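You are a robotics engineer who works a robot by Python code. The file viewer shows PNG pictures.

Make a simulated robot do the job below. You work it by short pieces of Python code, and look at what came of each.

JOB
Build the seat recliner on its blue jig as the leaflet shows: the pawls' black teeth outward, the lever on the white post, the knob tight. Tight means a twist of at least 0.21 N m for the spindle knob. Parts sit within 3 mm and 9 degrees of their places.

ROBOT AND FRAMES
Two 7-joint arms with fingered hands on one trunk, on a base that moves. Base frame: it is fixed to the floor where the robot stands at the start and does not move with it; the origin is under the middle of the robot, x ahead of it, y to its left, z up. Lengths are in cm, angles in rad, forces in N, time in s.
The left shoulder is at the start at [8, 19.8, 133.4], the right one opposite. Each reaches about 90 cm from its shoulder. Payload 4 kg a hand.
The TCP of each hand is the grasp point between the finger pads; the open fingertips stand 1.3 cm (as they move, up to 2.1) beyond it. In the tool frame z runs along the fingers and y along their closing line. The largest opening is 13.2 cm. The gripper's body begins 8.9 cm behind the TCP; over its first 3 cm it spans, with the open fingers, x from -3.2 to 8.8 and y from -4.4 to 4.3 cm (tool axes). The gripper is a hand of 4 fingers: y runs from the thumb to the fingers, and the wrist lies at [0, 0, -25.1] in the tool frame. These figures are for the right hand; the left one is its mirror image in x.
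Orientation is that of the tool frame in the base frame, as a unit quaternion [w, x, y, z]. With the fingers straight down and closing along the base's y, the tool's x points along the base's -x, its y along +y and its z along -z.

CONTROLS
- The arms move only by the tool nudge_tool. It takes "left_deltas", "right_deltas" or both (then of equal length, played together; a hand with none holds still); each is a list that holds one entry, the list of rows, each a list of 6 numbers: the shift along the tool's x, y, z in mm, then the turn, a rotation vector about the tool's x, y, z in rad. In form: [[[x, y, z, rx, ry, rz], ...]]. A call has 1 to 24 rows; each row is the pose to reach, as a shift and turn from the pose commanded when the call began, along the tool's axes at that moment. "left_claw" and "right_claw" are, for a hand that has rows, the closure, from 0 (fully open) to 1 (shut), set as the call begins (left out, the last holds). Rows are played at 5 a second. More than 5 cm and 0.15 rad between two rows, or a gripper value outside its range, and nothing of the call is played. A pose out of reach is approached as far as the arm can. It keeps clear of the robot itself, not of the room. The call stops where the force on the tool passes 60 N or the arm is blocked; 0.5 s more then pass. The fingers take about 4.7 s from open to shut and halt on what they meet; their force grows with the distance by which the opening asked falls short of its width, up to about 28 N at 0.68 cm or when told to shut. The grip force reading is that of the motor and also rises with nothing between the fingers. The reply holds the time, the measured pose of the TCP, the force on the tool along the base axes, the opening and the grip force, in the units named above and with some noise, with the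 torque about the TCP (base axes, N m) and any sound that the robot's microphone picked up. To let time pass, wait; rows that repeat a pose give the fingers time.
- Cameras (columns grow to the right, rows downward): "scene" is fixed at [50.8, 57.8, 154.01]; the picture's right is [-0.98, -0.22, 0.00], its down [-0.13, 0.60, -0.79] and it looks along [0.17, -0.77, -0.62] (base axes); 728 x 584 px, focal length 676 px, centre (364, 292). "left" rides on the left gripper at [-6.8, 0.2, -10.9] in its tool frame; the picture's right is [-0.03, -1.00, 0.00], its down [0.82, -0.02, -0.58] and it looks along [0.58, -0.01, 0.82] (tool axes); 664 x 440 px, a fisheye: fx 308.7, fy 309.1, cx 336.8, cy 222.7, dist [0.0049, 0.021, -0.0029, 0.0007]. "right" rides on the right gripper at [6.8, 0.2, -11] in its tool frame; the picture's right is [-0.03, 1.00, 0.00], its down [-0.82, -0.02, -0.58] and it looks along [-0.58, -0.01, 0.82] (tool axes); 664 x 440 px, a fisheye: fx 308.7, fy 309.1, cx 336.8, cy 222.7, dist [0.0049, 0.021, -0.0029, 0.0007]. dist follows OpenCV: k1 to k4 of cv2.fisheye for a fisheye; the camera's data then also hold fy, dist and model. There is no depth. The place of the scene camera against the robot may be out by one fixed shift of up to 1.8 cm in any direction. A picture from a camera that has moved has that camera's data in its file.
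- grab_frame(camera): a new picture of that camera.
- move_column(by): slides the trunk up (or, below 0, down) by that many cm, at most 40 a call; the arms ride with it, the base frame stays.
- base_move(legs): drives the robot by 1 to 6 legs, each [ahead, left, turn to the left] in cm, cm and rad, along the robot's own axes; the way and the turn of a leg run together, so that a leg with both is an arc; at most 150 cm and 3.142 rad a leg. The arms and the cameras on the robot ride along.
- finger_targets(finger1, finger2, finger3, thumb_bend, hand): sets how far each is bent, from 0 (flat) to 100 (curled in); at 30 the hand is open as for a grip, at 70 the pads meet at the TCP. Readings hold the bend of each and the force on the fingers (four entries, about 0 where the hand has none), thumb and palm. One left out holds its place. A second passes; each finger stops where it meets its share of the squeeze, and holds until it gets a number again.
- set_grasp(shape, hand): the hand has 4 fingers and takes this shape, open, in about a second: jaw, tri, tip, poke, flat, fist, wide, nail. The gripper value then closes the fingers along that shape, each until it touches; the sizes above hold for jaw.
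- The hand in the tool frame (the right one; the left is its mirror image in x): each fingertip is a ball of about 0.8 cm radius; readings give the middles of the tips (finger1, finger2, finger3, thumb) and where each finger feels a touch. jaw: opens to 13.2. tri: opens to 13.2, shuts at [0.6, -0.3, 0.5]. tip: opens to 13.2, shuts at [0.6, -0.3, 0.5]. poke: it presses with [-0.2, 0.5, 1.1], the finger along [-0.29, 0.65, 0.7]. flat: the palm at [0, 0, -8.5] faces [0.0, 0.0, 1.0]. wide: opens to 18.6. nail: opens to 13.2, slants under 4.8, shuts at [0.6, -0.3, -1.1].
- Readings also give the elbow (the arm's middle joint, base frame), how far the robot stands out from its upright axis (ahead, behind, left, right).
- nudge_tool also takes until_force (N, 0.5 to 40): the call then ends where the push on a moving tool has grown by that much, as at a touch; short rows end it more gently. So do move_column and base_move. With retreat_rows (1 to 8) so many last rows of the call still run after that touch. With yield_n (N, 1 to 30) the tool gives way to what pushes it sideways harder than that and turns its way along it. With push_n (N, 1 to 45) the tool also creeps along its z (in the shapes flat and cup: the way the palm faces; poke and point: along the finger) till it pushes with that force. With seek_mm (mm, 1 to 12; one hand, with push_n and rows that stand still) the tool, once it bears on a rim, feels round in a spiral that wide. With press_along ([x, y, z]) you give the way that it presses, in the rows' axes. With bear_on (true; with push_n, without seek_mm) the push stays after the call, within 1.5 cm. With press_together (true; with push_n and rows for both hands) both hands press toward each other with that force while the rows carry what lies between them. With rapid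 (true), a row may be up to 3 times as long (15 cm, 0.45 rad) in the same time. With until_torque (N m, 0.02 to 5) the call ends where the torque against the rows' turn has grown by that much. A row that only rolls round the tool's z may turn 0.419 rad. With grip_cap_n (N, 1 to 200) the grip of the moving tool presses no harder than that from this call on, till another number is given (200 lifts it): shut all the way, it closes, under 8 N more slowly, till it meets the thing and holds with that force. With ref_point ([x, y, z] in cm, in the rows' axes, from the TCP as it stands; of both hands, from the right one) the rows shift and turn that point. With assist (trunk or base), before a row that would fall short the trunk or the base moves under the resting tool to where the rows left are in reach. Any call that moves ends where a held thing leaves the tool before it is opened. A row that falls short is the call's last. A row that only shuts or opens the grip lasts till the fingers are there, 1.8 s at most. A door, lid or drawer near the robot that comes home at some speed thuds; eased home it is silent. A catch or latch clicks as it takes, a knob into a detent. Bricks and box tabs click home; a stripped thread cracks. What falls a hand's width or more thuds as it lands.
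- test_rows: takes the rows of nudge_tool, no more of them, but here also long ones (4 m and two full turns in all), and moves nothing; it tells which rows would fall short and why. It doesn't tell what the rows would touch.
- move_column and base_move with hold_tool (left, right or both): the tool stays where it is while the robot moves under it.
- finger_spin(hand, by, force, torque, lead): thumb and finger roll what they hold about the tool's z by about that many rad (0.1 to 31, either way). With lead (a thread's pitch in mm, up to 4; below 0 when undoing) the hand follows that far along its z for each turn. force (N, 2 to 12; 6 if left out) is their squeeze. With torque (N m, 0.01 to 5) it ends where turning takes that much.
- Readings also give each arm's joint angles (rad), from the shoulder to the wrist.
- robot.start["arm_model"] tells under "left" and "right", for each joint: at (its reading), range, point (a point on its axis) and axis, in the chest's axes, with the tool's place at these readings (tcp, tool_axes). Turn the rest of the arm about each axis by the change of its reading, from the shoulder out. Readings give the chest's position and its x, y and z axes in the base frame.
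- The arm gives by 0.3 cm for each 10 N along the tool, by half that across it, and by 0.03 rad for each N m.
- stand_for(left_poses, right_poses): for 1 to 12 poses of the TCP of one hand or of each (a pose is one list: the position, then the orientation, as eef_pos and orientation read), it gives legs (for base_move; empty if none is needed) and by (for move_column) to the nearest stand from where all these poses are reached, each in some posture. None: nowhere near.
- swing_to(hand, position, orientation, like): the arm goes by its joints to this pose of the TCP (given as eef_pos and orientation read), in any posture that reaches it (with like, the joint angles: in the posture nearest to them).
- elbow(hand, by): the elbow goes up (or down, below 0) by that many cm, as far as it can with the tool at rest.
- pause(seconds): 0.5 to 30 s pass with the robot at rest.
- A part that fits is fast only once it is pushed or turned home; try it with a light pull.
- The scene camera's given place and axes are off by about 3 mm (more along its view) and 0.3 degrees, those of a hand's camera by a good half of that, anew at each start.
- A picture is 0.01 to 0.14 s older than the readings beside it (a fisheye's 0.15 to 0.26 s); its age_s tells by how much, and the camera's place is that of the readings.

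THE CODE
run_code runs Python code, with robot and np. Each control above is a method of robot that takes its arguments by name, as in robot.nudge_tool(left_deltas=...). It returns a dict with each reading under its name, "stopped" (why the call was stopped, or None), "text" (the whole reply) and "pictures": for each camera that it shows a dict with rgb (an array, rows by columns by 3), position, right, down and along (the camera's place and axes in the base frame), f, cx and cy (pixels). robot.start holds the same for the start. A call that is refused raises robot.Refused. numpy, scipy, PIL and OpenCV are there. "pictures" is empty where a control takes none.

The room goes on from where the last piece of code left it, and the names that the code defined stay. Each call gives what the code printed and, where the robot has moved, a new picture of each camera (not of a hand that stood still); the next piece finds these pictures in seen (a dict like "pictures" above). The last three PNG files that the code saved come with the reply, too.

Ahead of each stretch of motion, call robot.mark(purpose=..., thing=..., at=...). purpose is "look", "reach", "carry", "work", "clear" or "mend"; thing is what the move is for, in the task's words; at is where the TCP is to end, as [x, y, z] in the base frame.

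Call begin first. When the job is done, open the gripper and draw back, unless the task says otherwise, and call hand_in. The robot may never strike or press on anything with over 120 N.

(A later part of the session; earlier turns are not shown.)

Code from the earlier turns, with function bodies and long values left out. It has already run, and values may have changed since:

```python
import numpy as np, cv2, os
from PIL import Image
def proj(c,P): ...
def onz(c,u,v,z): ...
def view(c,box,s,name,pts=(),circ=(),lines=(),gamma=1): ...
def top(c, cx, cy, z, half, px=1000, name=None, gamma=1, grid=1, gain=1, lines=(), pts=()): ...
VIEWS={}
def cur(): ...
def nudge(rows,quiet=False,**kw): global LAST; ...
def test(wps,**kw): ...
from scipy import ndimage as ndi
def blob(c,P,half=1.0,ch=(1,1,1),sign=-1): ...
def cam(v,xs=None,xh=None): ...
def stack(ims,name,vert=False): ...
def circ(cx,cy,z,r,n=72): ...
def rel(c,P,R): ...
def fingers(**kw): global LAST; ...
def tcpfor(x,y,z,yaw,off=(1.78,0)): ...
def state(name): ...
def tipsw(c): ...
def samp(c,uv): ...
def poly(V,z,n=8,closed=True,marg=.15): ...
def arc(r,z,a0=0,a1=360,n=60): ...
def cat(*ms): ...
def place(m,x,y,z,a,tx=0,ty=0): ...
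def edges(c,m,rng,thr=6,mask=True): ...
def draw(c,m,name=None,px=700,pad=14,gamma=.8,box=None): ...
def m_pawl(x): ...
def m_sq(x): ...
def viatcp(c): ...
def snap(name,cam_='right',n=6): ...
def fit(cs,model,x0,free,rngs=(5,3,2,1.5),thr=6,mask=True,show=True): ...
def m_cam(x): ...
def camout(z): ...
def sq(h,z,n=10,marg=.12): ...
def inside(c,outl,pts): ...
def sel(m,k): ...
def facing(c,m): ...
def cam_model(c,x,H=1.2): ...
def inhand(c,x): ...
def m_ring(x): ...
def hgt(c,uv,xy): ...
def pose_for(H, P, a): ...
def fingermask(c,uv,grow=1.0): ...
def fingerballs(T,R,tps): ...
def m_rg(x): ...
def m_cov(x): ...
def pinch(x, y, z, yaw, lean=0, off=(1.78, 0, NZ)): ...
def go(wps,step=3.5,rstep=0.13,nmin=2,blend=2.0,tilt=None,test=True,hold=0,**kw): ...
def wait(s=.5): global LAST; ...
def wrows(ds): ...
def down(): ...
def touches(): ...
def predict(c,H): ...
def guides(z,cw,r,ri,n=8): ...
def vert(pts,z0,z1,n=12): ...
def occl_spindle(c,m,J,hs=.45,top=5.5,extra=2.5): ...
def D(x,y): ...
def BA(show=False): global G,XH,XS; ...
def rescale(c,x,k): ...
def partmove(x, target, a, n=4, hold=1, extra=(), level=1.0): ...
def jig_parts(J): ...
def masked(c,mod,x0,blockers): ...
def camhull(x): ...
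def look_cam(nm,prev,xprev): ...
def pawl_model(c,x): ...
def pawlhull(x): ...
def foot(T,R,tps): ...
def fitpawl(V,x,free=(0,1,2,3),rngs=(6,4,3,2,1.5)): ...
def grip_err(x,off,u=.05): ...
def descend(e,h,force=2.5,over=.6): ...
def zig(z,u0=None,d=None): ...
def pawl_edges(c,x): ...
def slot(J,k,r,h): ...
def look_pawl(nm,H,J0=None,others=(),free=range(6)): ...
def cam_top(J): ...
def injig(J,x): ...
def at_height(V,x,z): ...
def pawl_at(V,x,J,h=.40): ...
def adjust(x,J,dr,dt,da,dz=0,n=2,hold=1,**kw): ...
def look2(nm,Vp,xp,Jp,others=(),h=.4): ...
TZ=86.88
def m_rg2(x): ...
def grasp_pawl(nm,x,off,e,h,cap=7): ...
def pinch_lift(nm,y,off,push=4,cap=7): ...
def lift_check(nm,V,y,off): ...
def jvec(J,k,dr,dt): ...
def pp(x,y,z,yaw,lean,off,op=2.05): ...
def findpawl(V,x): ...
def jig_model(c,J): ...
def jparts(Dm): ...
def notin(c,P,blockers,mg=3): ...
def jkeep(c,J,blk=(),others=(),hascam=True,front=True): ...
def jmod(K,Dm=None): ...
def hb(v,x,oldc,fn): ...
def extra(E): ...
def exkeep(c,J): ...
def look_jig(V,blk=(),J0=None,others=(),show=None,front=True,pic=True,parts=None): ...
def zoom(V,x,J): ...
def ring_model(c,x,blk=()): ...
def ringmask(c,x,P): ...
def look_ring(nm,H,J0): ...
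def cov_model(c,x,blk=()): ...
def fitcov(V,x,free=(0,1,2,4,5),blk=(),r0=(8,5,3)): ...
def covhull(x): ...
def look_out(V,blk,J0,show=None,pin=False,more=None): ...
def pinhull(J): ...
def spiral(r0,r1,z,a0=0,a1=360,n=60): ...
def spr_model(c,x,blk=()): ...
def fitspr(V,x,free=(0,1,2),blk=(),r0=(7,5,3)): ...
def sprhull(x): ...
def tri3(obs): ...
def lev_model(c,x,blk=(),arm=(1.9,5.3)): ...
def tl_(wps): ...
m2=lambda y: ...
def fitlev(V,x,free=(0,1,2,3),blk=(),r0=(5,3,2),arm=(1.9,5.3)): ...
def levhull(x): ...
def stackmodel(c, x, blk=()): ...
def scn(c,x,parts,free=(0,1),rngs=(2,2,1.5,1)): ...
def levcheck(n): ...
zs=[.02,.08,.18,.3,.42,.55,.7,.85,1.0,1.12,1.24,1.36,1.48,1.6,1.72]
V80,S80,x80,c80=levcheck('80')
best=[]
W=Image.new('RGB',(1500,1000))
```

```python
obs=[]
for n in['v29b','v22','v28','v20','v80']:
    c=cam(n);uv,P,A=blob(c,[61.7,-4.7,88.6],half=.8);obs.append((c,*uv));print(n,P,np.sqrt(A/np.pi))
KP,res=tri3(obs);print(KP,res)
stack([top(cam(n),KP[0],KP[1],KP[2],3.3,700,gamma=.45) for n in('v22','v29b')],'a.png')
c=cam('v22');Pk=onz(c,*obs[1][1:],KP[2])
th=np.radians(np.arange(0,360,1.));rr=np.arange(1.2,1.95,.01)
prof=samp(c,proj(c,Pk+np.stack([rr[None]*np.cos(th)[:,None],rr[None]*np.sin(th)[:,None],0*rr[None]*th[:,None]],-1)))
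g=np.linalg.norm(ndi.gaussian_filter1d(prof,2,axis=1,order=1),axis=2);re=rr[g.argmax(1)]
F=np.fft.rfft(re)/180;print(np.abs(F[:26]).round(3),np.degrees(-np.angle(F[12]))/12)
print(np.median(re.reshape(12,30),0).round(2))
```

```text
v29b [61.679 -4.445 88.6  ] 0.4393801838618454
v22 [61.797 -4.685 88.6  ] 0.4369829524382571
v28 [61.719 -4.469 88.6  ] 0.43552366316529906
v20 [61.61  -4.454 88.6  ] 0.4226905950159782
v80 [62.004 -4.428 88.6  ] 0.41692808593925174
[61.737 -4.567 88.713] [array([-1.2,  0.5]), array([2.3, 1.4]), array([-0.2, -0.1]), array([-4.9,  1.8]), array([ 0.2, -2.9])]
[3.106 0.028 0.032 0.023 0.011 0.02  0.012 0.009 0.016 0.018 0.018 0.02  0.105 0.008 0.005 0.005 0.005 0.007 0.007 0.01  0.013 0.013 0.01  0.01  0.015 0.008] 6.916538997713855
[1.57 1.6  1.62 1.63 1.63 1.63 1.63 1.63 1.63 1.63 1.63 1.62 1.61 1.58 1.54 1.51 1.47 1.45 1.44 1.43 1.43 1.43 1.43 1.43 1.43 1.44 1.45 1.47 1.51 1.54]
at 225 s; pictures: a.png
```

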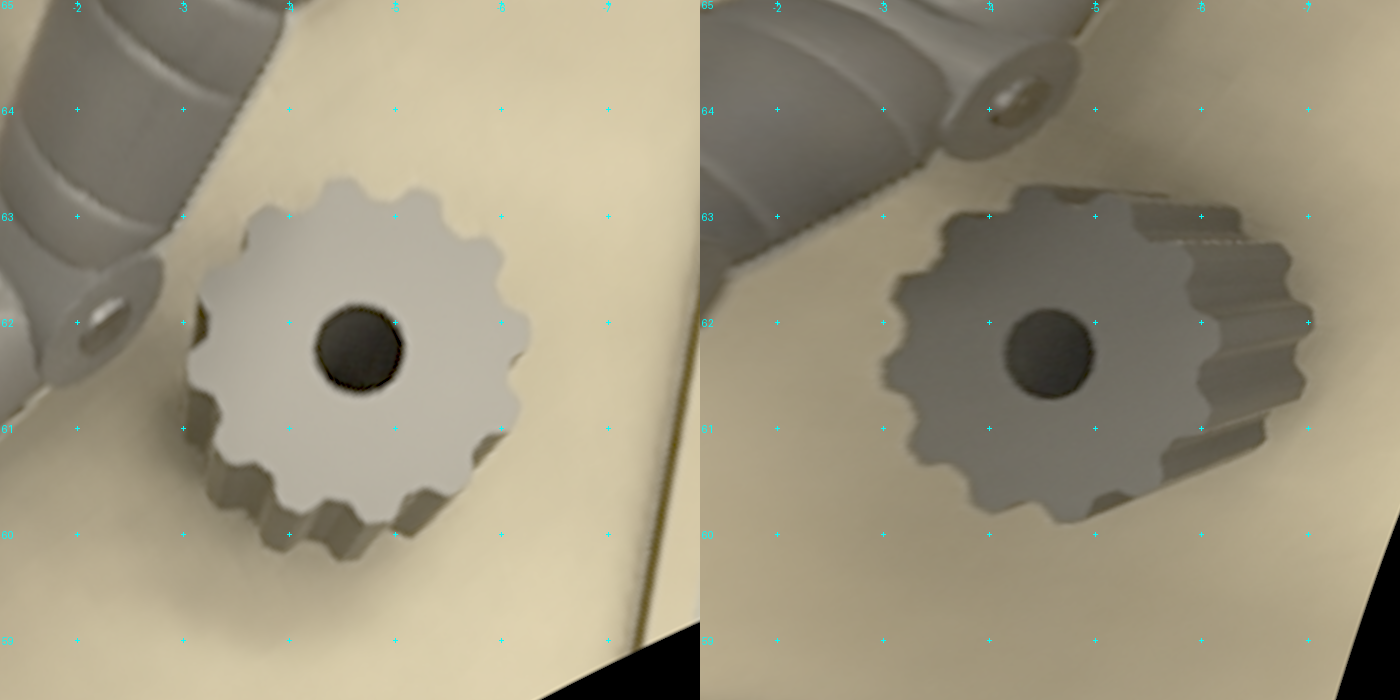

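```python
for yk,yj in((67,150),(37,140),(97,155)):
    print(yk,yj,tl_([(61.1,-22.6,96.5,-10),(62.5,-17,96.5,10),(62,-6,92,yk-8),(61.74,-4.57,89.2,yk),(61.74,-4.57,87,yk),(62.5,-6,93,yk+10),(66.3,-18,97.5,yj-15),(66.9,-23.6,97,yj),(66.9,-23.6,95,yj),(66.9,-23.6,95,yj-110),(66.9,-23.6,95,yj-220),(66.9,-23.6,95,yj-310)]).split('\n')[0])
t=robot.test_rows(right_deltas=[[[0,0,-30,0,0,0],[.5,.5,-30,0,0,.41]]]);print(t['text'])
```

```text
67 150 every row is in reach
37 140 every row is in reach
97 155 every row is in reach
every row is in reach
right fingertips at the last pose, as now bent (base frame): [[60.4, -20.2, 97.6], [63.3, -22.4, 97.8], [61.8, -24.6, 97.8], [58.6, -22.8, 97.6]]
at 225 s; pictures: scene
```

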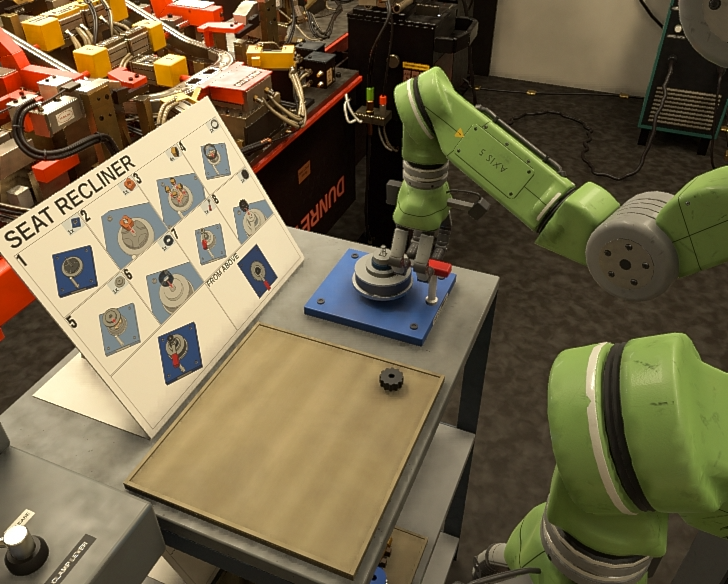

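```python
robot.mark(purpose='clear',thing='lever',at=[61.1,-22.6,96.5])
r=nudge(wrows([(0,0,0),(0,0,0),(0,0,.05),(0,0,.4),(0,0,1.3),(0,0,2.4),(0,0,3.1)]),right_claw=.75)
V81=snap('v81')
robot.mark(purpose='reach',thing='spindle knob',at=[61.74,-4.57,87.0])
r=go([(62.5,-17,96.5,10),(62,-5.6,92,60),(61.74,-4.57,89.0,67)],hold=2)
V82=snap('v82');S82=snap('s82','scene',n=12)
KN=np.array([1.63,1.43,.43,1.75])
def flute(d,z,n=240):
    t=np.linspace(0,2*np.pi,n,endpoint=False);f=lambda t:((d[0]+d[1])/2+(d[0]-d[1])/2*np.tanh(1.9*np.cos(12*t))/np.tanh(1.9))[:,None]*np.stack([np.cos(t),np.sin(t),0*t],1)
    T=f(t+1e-4)-f(t);return f(t)+[0,0,z],T/np.linalg.norm(T,axis=1)[:,None]
def kn_model(c,x,blk=()):
    pl=lambda m:place(m,*x[:6]);ms=lambda d:[flute(d,0),arc(d[2],0,n=48),flute(d,-d[3])]
    m=ms(KN);W=[pl(a)[0] for a in m]
    K=[np.ones(240,bool),np.ones(48,bool),(inside(c,pl(cat(arc(KN[0],0),arc(KN[1]+.03,-KN[3])))[0],W[2])<-2)&(np.hypot(*m[2][0][:,:2].T)>KN[0]-.05)]
    K=[k&notin(c,a,blk) for k,a in zip(K,W)]
    return lambda y:place(cat(*[sel(a,k) for a,k in zip(ms(y[6:10] if len(y)>6 else KN),K)]),*y[:6])
P=blob(V82,[61.74,-4.57,88.65],half=.8)[1]
x=np.r_[P,7,0,0,KN];mod=kn_model(V82,x);m2=lambda y:mod(np.r_[y[:2],TZ+.1+y[9],y[3:]])
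x82=fit([V82],m2,x,[0,1,3,6,7,8,9],rngs=(4,3,2,1.5),thr=3);draw(V82,m2(x82),'a.png',px=800,pad=25,gamma=.5)
top(V82,61.7,-4.6,88.7,6,800,'b.png',lines=foot(*cur(),V82['tips']),gamma=.7)
view(S82,(335,225,465,315),8,'c.png',gamma=.6)
```

```text
t 227.8 stop: None | pos [61.19, -22.48, 96.46] yaw -10.1 z [-0.006 -0.001 -1.   ] F [-0.2, -0.1, 0.2] M [-0.04, 0.01, -0.03] w 3.23 g 0.0
   tips [[1.75, 2.39, -1.07], [-1.77, 2.37, -1.16], [-1.74, -2.41, -1.12], [1.78, -2.44, -1.13]] ff [0.0, 0.0, 0.1, 0.0, 0.0, 0.0] q [0.986, -0.553, 1.19, 1.353, 2.037, 2.646, 0.15]
   >> right joints allow a turn about the tool's z of: [2.967, -3.316]
t 230.6 stop: None | pos [61.65, -4.55, 89.05] yaw 66.7 z [-0.001 -0.003 -1.   ] F [-0.8, 0.3, 0.0] M [0.01, 0.0, 0.02] w 3.23 g 0.1
   tips [[1.75, 2.39, -1.07], [-1.77, 2.37, -1.16], [-1.74, -2.41, -1.12], [1.78, -2.44, -1.13]] ff [0.0, 0.0, 0.0, 0.0, 0.1, 0.0] q [0.419, -0.649, 1.025, 1.433, 2.318, 2.271, -0.347]
   >> left_mean force: [0.26, 0.04, -0.13]
   >> right_mean force: [0.39, 0.15, -0.7]
   >> right joints allow a turn about the tool's z of: [3.491, -0.873]
fit [61.86  -4.322 88.65   7.102  0.     0.     1.673  1.476  0.446  1.331] n 338 med 0.14
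at 231 s; pictures: scene, right, a.png, b.png, c.png
```

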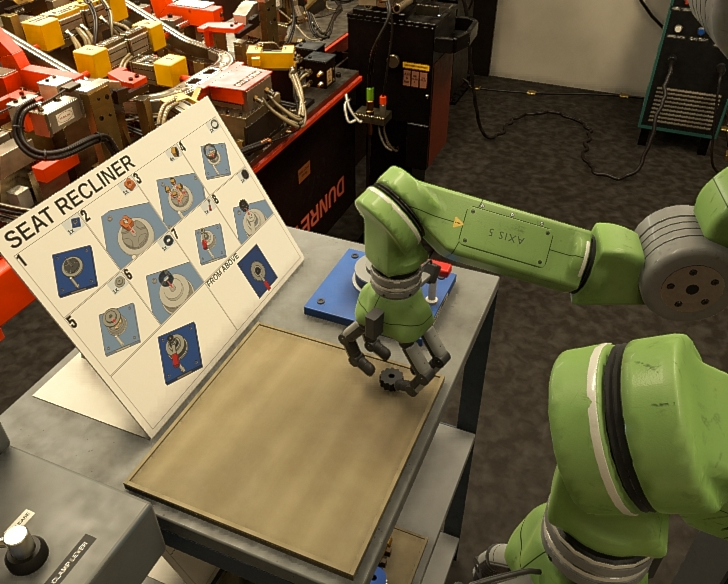

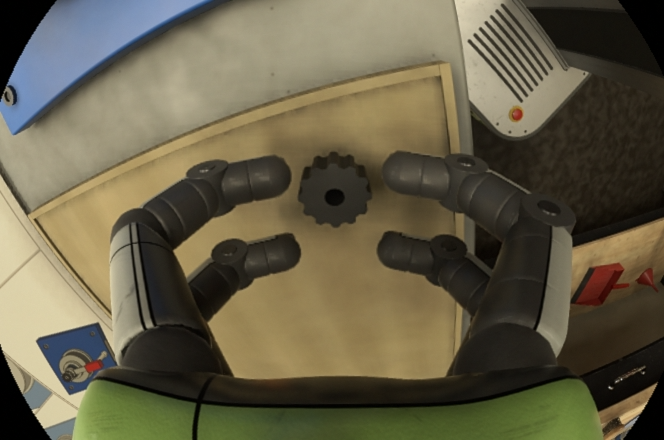

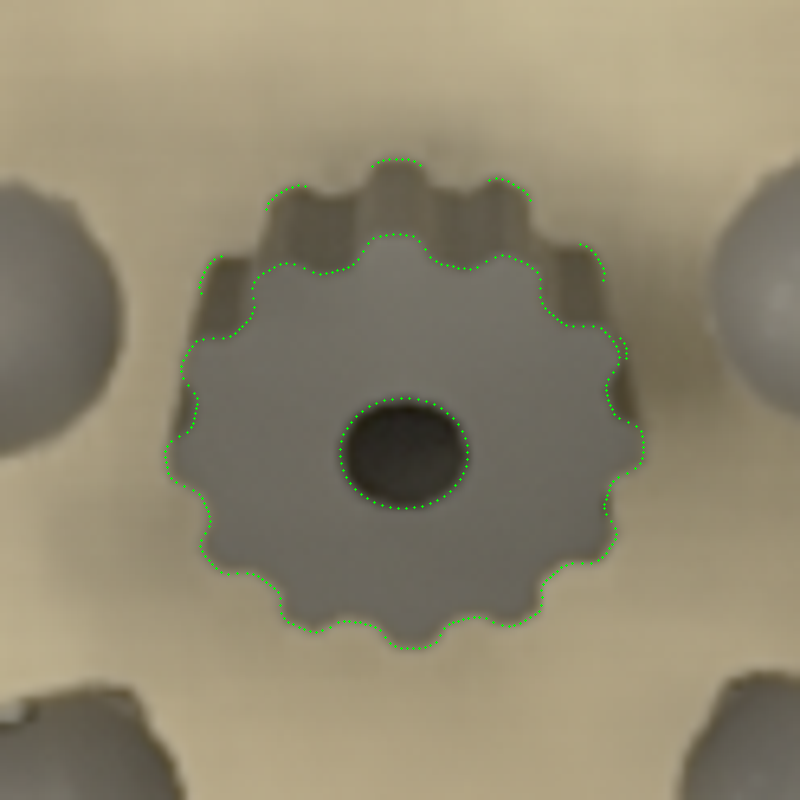

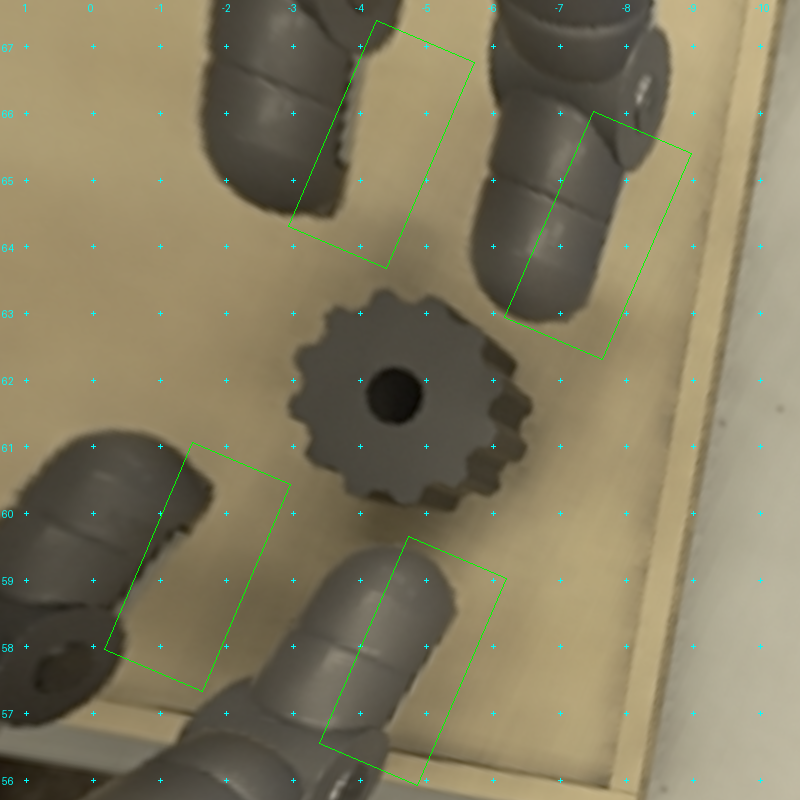

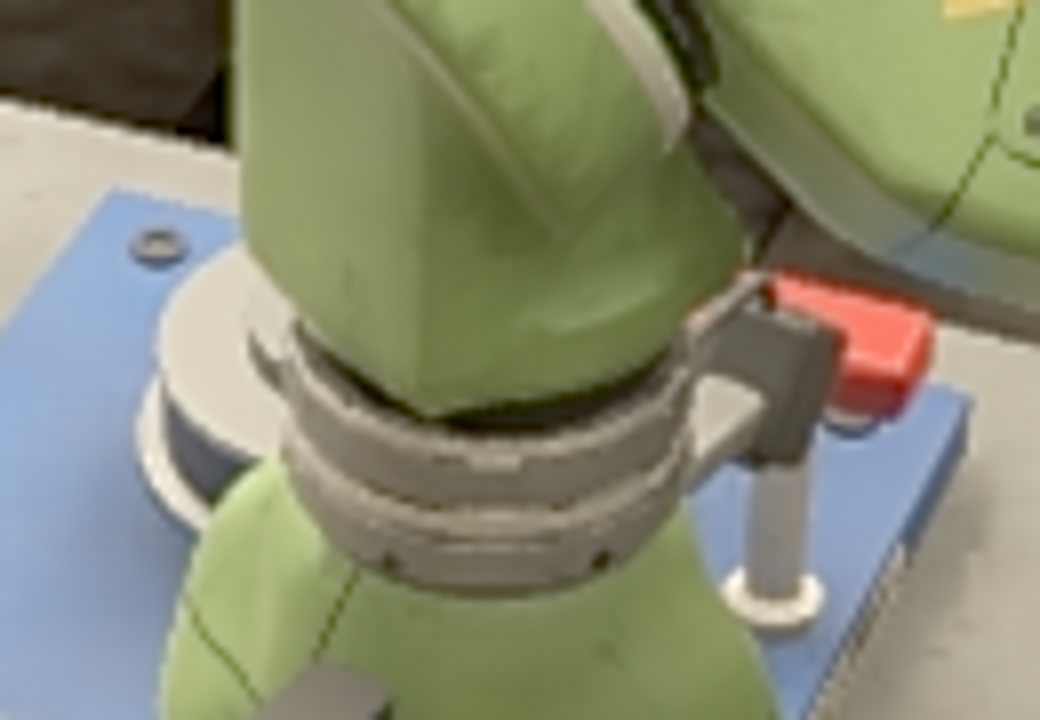

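```python
zs=[.4,1.0,1.55,1.9,2.05]
r=nudge(wrows([(.17*min(1,(i+1)/2),.05*min(1,(i+1)/2),-z) for i,z in enumerate(zs)]),until_force=3,right_claw=.8)
r=nudge([[0]*6]*4,right_claw=1.0,grip_cap_n=10)
V83=snap('v83');S83=snap('s83','scene',n=12)
KN=np.array([1.62,1.43,.43,1.29])
def fitkn(V,x,free=(0,1,2,3),blk=(),r0=(4,3,2)):
    return fit([V],kn_model(V,x,blk),x,free,rngs=tuple(r0)+(1.5,1.5),thr=3)
P=blob(V83,[61.8,-4.5,88.75],half=.8)[1]
x83=fitkn(V83,np.r_[P,7,0,0]);x83b=fitkn(V83,x83,free=range(6),r0=(2,));print(inhand(V83,x83)[0],np.mean(V83['tips'],0))
draw(V83,kn_model(V83,x83)(x83),'a.png',px=800,pad=45,gamma=.5)
view(S83,(350,335,440,415),10,'c.png',gamma=.6)
```

```text
t 232.1 stop: None | pos [61.87, -4.52, 87.09] yaw 66.7 z [-0.002 -0.001 -1.   ] F [0.1, -1.0, -0.6] M [0.02, 0.0, 0.0] w 2.54 g 0.0
   tips [[1.84, 2.1, -1.14], [-1.82, 2.02, -1.04], [-1.81, -2.15, -1.03], [1.81, -2.11, -1.02]] ff [0.0, 0.0, 0.1, 0.0, 0.1, 0.1] q [0.419, -0.613, 0.958, 1.417, 2.365, 2.197, -0.3]
   >> right joints allow a turn about the tool's z of: [3.491, -1.571]
t 234.1 stop: None | pos [61.89, -4.52, 87.1] yaw 66.7 z [-0.002 -0.001 -1.   ] F [-0.1, -0.1, -0.4] M [0.02, 0.02, 0.0] w 0.56 g 10.0
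   tips [[1.73, 0.86, -1.18], [-1.84, 0.86, -1.04], [-1.74, -1.07, -1.12], [1.82, -1.14, -1.2]] ff [11.7, 12.0, 10.1, 0.0, 9.6, 0.0] q [0.419, -0.613, 0.958, 1.417, 2.365, 2.197, -0.3]
   >> left_mean force: [0.03, -0.11, -0.05]
   >> right_mean force: [-0.16, 0.01, 0.13]
   >> right_touch: [[1.4, 0.57, -1.26], [-1.41, 0.43, -0.6], [-1.41, -0.72, -0.95], [1.33, -0.8, -1.18]]
   >> right joints allow a turn about the tool's z of: [3.491, -1.571]
fit [61.914 -4.47  88.939 16.184  0.     0.   ] n 126 med 0.35
fit [61.915 -4.489 88.943 13.888 -4.518 -2.27 ] n 130 med 0.13
[-0.053 -0.    -1.839] [-0.008 -0.122 -1.135]
at 234 s; pictures: scene, right, a.png, c.png
```

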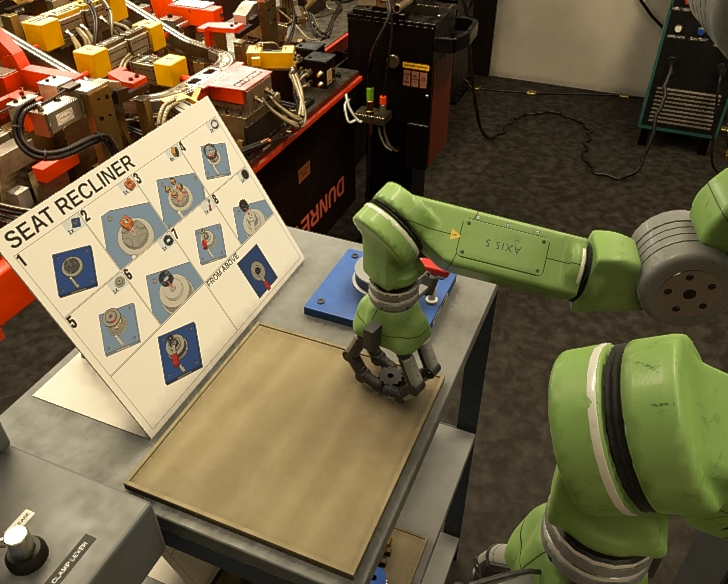

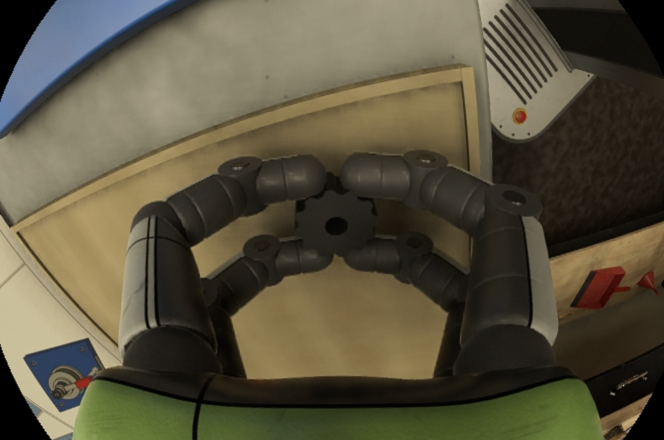

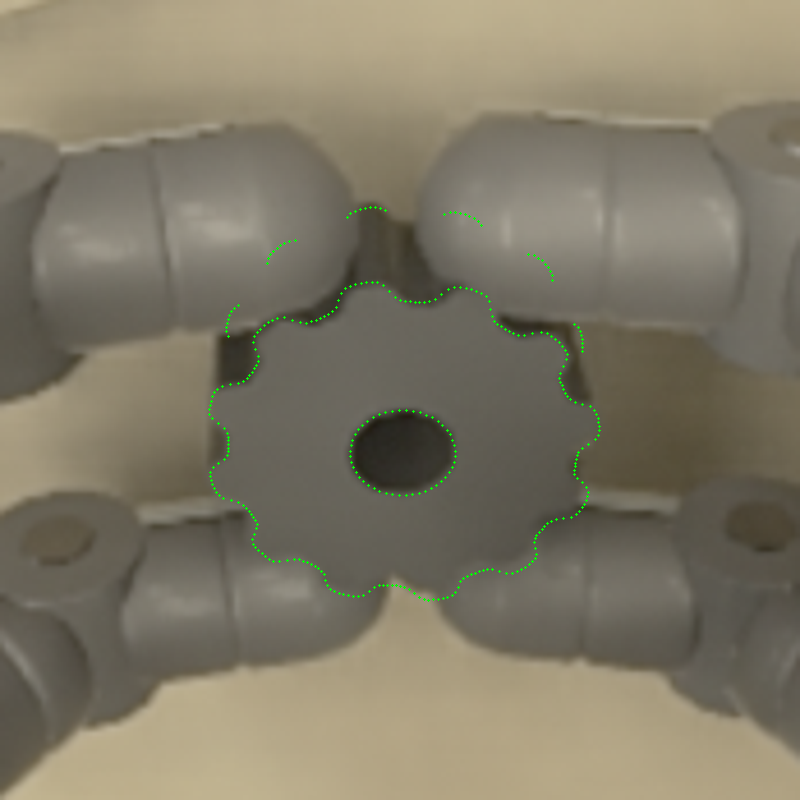

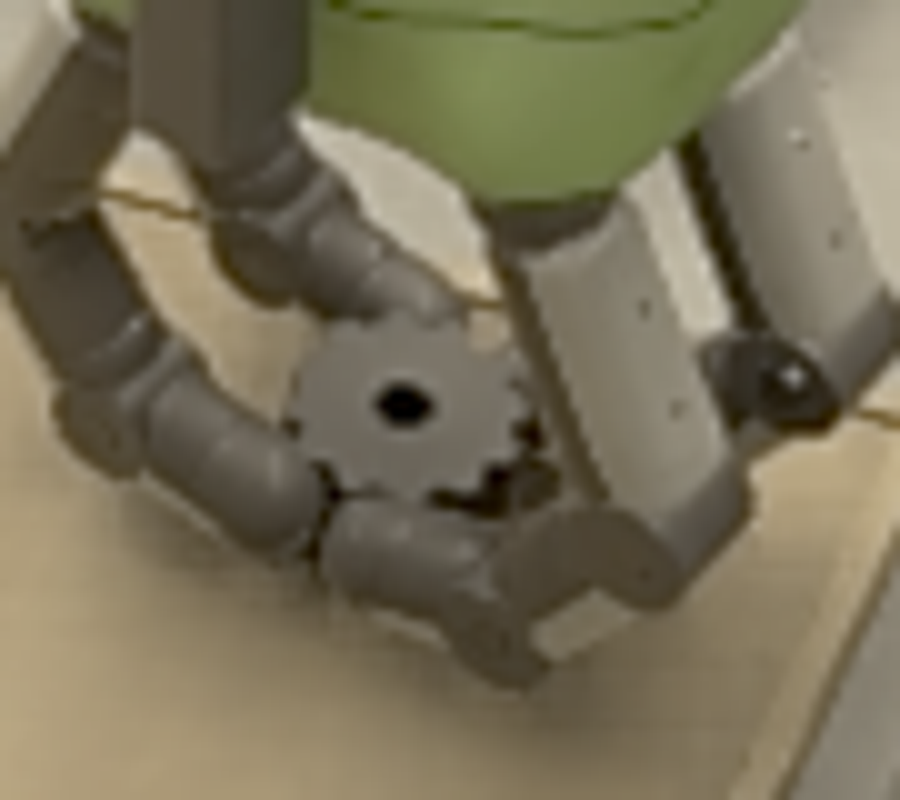

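```python
def kfit(V,x,free=range(6),show=None,rngs=(2,1.5,1.2,1.2),bottom=True):
    pl=lambda m:place(m,*x[:6]);t=flute(KN,0);b=flute(KN,-KN[3]);Wt=pl(t)[0];Wb=pl(b)[0]
    kt=np.ones(240,bool);kb=(inside(V,pl(cat(arc(KN[0],0),arc(KN[1]+.03,-KN[3])))[0],Wb)<-1)&(np.hypot(*b[0][:,:2].T)>KN[0]-.05)&bottom
    if V.get('model'):
        for W_,rad in fingerballs(V['tcp'],V['R'],np.array(V['tips'])+[[0,.2,0],[0,.2,0],[0,-.2,0],[0,-.2,0]]):
            if V['R'].inv().apply(W_-V['tcp'])[0]<0:continue
            rp=(rad+.06)*V['f']/np.linalg.norm(W_-V['position'])
            kt&=np.linalg.norm(proj(V,Wt)-proj(V,W_),axis=1)>rp;kb&=np.linalg.norm(proj(V,Wb)-proj(V,W_),axis=1)>rp
    m=cat(sel(t,kt),sel(b,kb),arc(KN[2],0,n=48));y=fit([V],lambda y:place(m,*y),x[:6],free,rngs=rngs,thr=1.5,mask=False)
    if show:draw(V,place(m,*y),show,px=800,pad=12,gamma=.45)
    return y
V83=snap('v83',n=16)
k82=kfit(V82,np.r_[61.78,-4.52,88.7,7,0,0],show='b.png')
k83=kfit(V83,x83b,show='a.png');k83n=kfit(V83,x83b,bottom=False)
ims=[]
for c,a0 in((S80,7),(S83,14)):
    P=blob(c,[61.7,-4.7,88.75],half=.8)[1];m=cat(flute(KN,0),arc(KN[2],0,n=48));Wm=place(m,*P,a0)[0];m=sel(m,((Wm-P)[:,1]<.3)|(np.hypot(*m[0][:,:2].T)<1))
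    ims.append(top(c,61.7,-4.7,88.75,2.6,700,gamma=.45,grid=.5));print(P)
stack(ims,'c.png')
```

```text
fit [61.761 -4.524 88.696  7.137 -0.137  0.113] n 334 med 0.14
fit [61.918 -4.483 88.937 13.914 -4.381 -2.506] n 277 med 0.18
fit [61.921 -4.477 88.929 13.925 -4.302 -2.593] n 266 med 0.17
[61.641 -4.916 88.75 ]
[61.803 -4.937 88.75 ]
at 234 s; pictures: b.png, a.png, c.png
```

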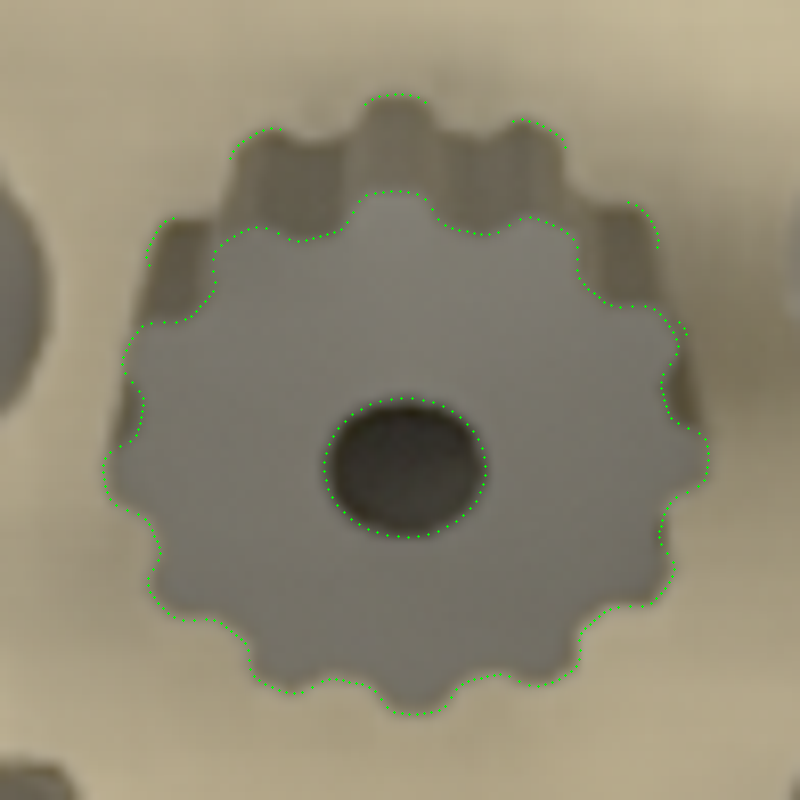

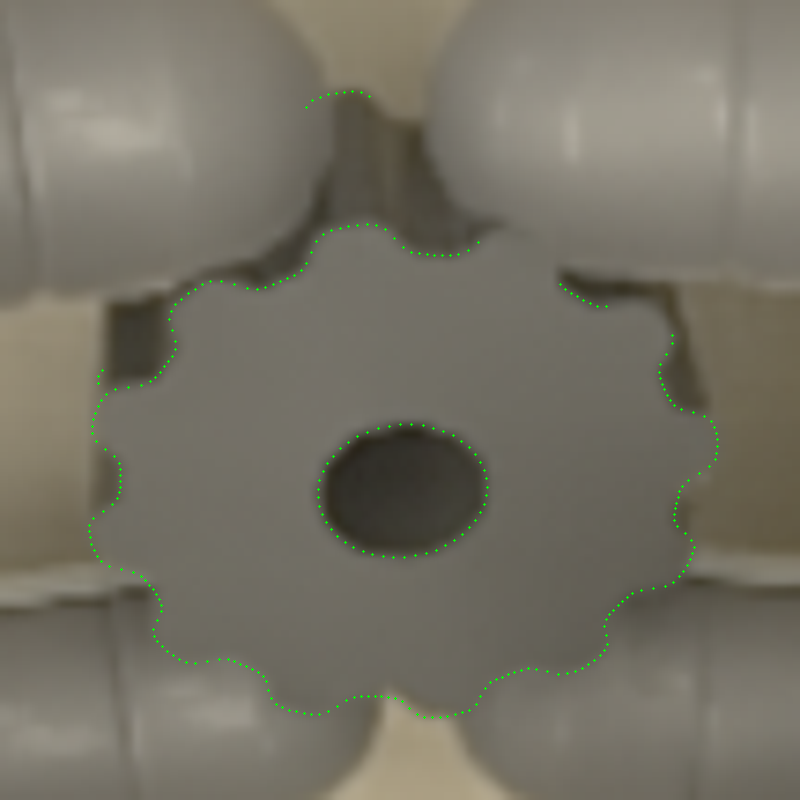

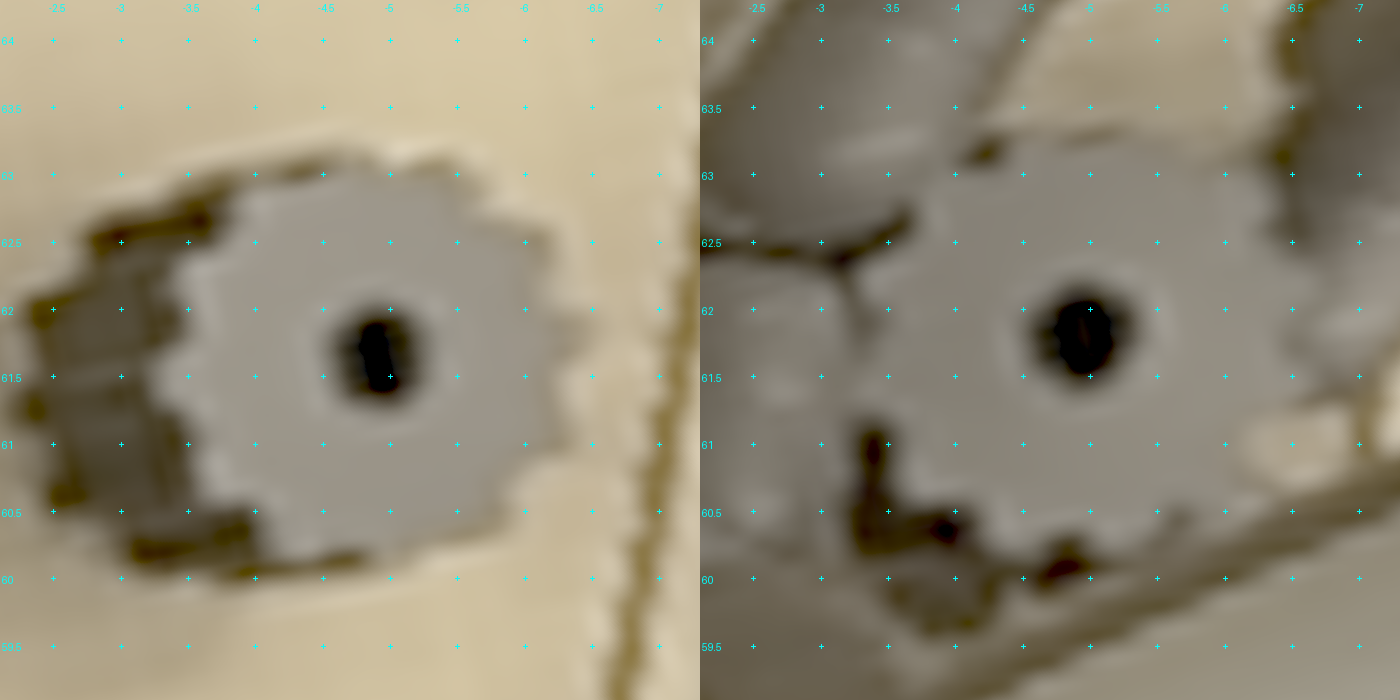

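```python
H=inhand(V83,k83)
robot.mark(purpose='carry',thing='spindle knob',at=[66.9,-23.6,95.9])
r=nudge(wrows([(0,0,.4),(0,0,1.1),(.05,-.1,1.9),(.15,-.3,2.6)]))
V84=snap('v84',n=12)
k84=kfit(V84,predict(V84,H),show='a.png',rngs=(3,2,1.5,1.2));H=inhand(V84,k84);print(H[0])
w,tl=pose_for(H,[66.9,-23.6,98.45],k84[3]+78);print(w,tl)
print(test([(62.8,-6.5,93.5,78),(66.2,-18,97.8,128),(w[0],w[1]+.5,97.3,w[3]-2),w],tilt=tl))
```

```text
t 235.4 stop: None | pos [62.01, -4.95, 89.59] yaw 66.7 z [-0.002 -0.001 -1.   ] F [-0.2, -0.5, -0.4] M [0.01, 0.0, -0.03] w 0.54 g 9.7
   tips [[1.73, 0.86, -1.18], [-1.84, 0.86, -1.04], [-1.74, -1.07, -1.12], [1.82, -1.14, -1.2]] ff [12.0, 12.5, 10.0, 0.0, 10.0, 0.1] q [0.433, -0.641, 1.042, 1.422, 2.3, 2.299, -0.377]
   >> right_touch: [[1.4, 0.73, -1.09], [-1.46, 0.42, -0.66], [-1.34, -0.66, -1.02], [1.41, -0.75, -1.13]]
   >> right joints allow a turn about the tool's z of: [3.665, -0.873]
fit [62.014 -4.91  91.392 13.442 -4.494 -2.798] n 278 med 0.18
[-0.035  0.014 -1.802]
[66.78141394019647, -23.668758881460043, 96.65271084158829, 144.74970152107676] [-0.033  0.086 -0.   ]
ok
at 235 s; pictures: scene, right, a.png
```

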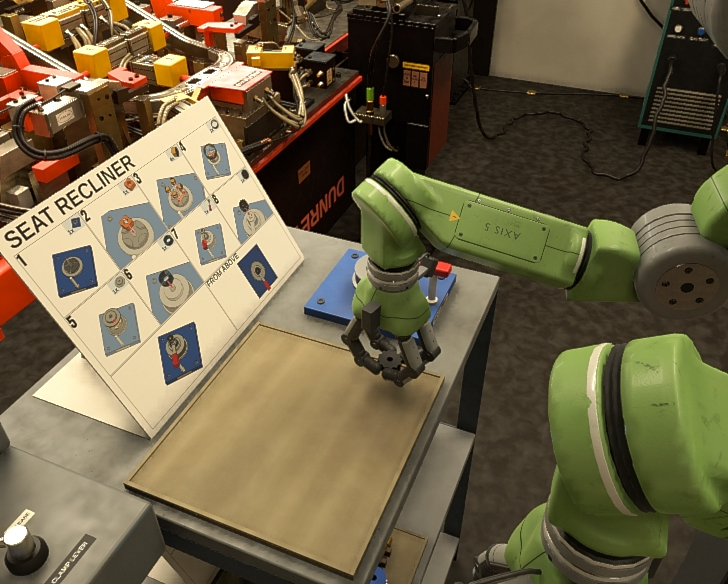

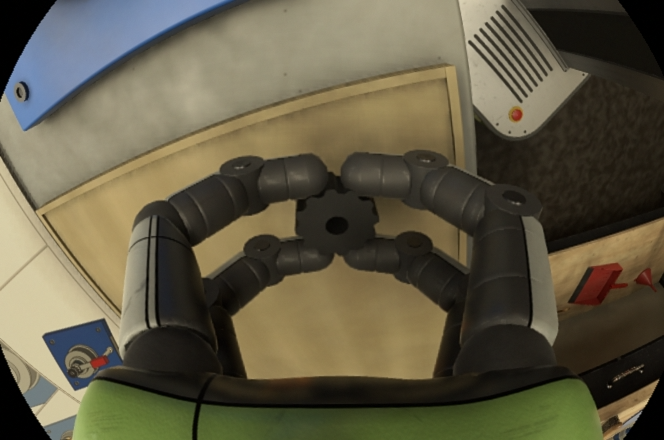

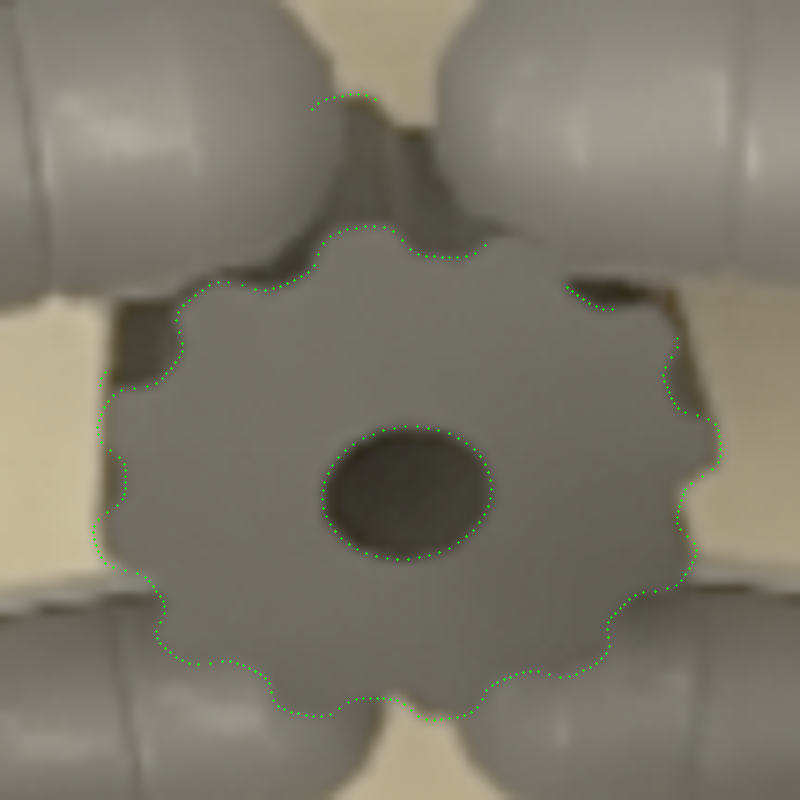

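```python
r=go([(62.8,-6.5,93.5,78),(66.2,-18,97.8,128),(w[0],w[1]+.5,97.3,w[3]-2),w],tilt=tl,hold=2)
V85=snap('v85',n=12);S85=snap('s85','scene',n=12)
k85=kfit(V85,predict(V85,H),show='a.png',rngs=(3,2,1.5,1.2));print(inhand(V85,k85)[0])
view(V85,(150,20,520,340),3,'b.png',gamma=.7)
view(S85,(335,205,445,305),9,'c.png',gamma=.6)
```

```text
t 238.6 stop: None | pos [66.87, -23.58, 96.63] yaw 144.8 z [-0.081 -0.031 -0.996] F [0.7, -0.1, 0.3] M [-0.03, 0.04, -0.04] w 0.5 g 10.3
   tips [[1.73, 0.86, -1.18], [-1.84, 0.86, -1.04], [-1.74, -1.07, -1.12], [1.82, -1.14, -1.2]] ff [12.3, 13.2, 9.8, 0.1, 10.0, 0.1] q [0.902, -0.398, 1.47, 0.747, 2.166, 2.405, -2.299]
   >> left_mean force: [0.64, -0.21, 0.07]
   >> right_mean force: [-0.28, -0.52, -0.28]
   >> right_touch: [[1.41, 0.66, -1.12], [-1.38, 0.4, -0.7], [-1.47, -0.54, -1.03], [1.44, -0.79, -1.17]]
   >> right joints allow a turn about the tool's z of: [5.585, -0.698]
fit [ 66.973 -23.513  98.417  91.661  -0.089   0.068] n 273 med 0.16
[-0.041  0.014 -1.791]
at 239 s; pictures: scene, right, a.png, b.png, c.png
```

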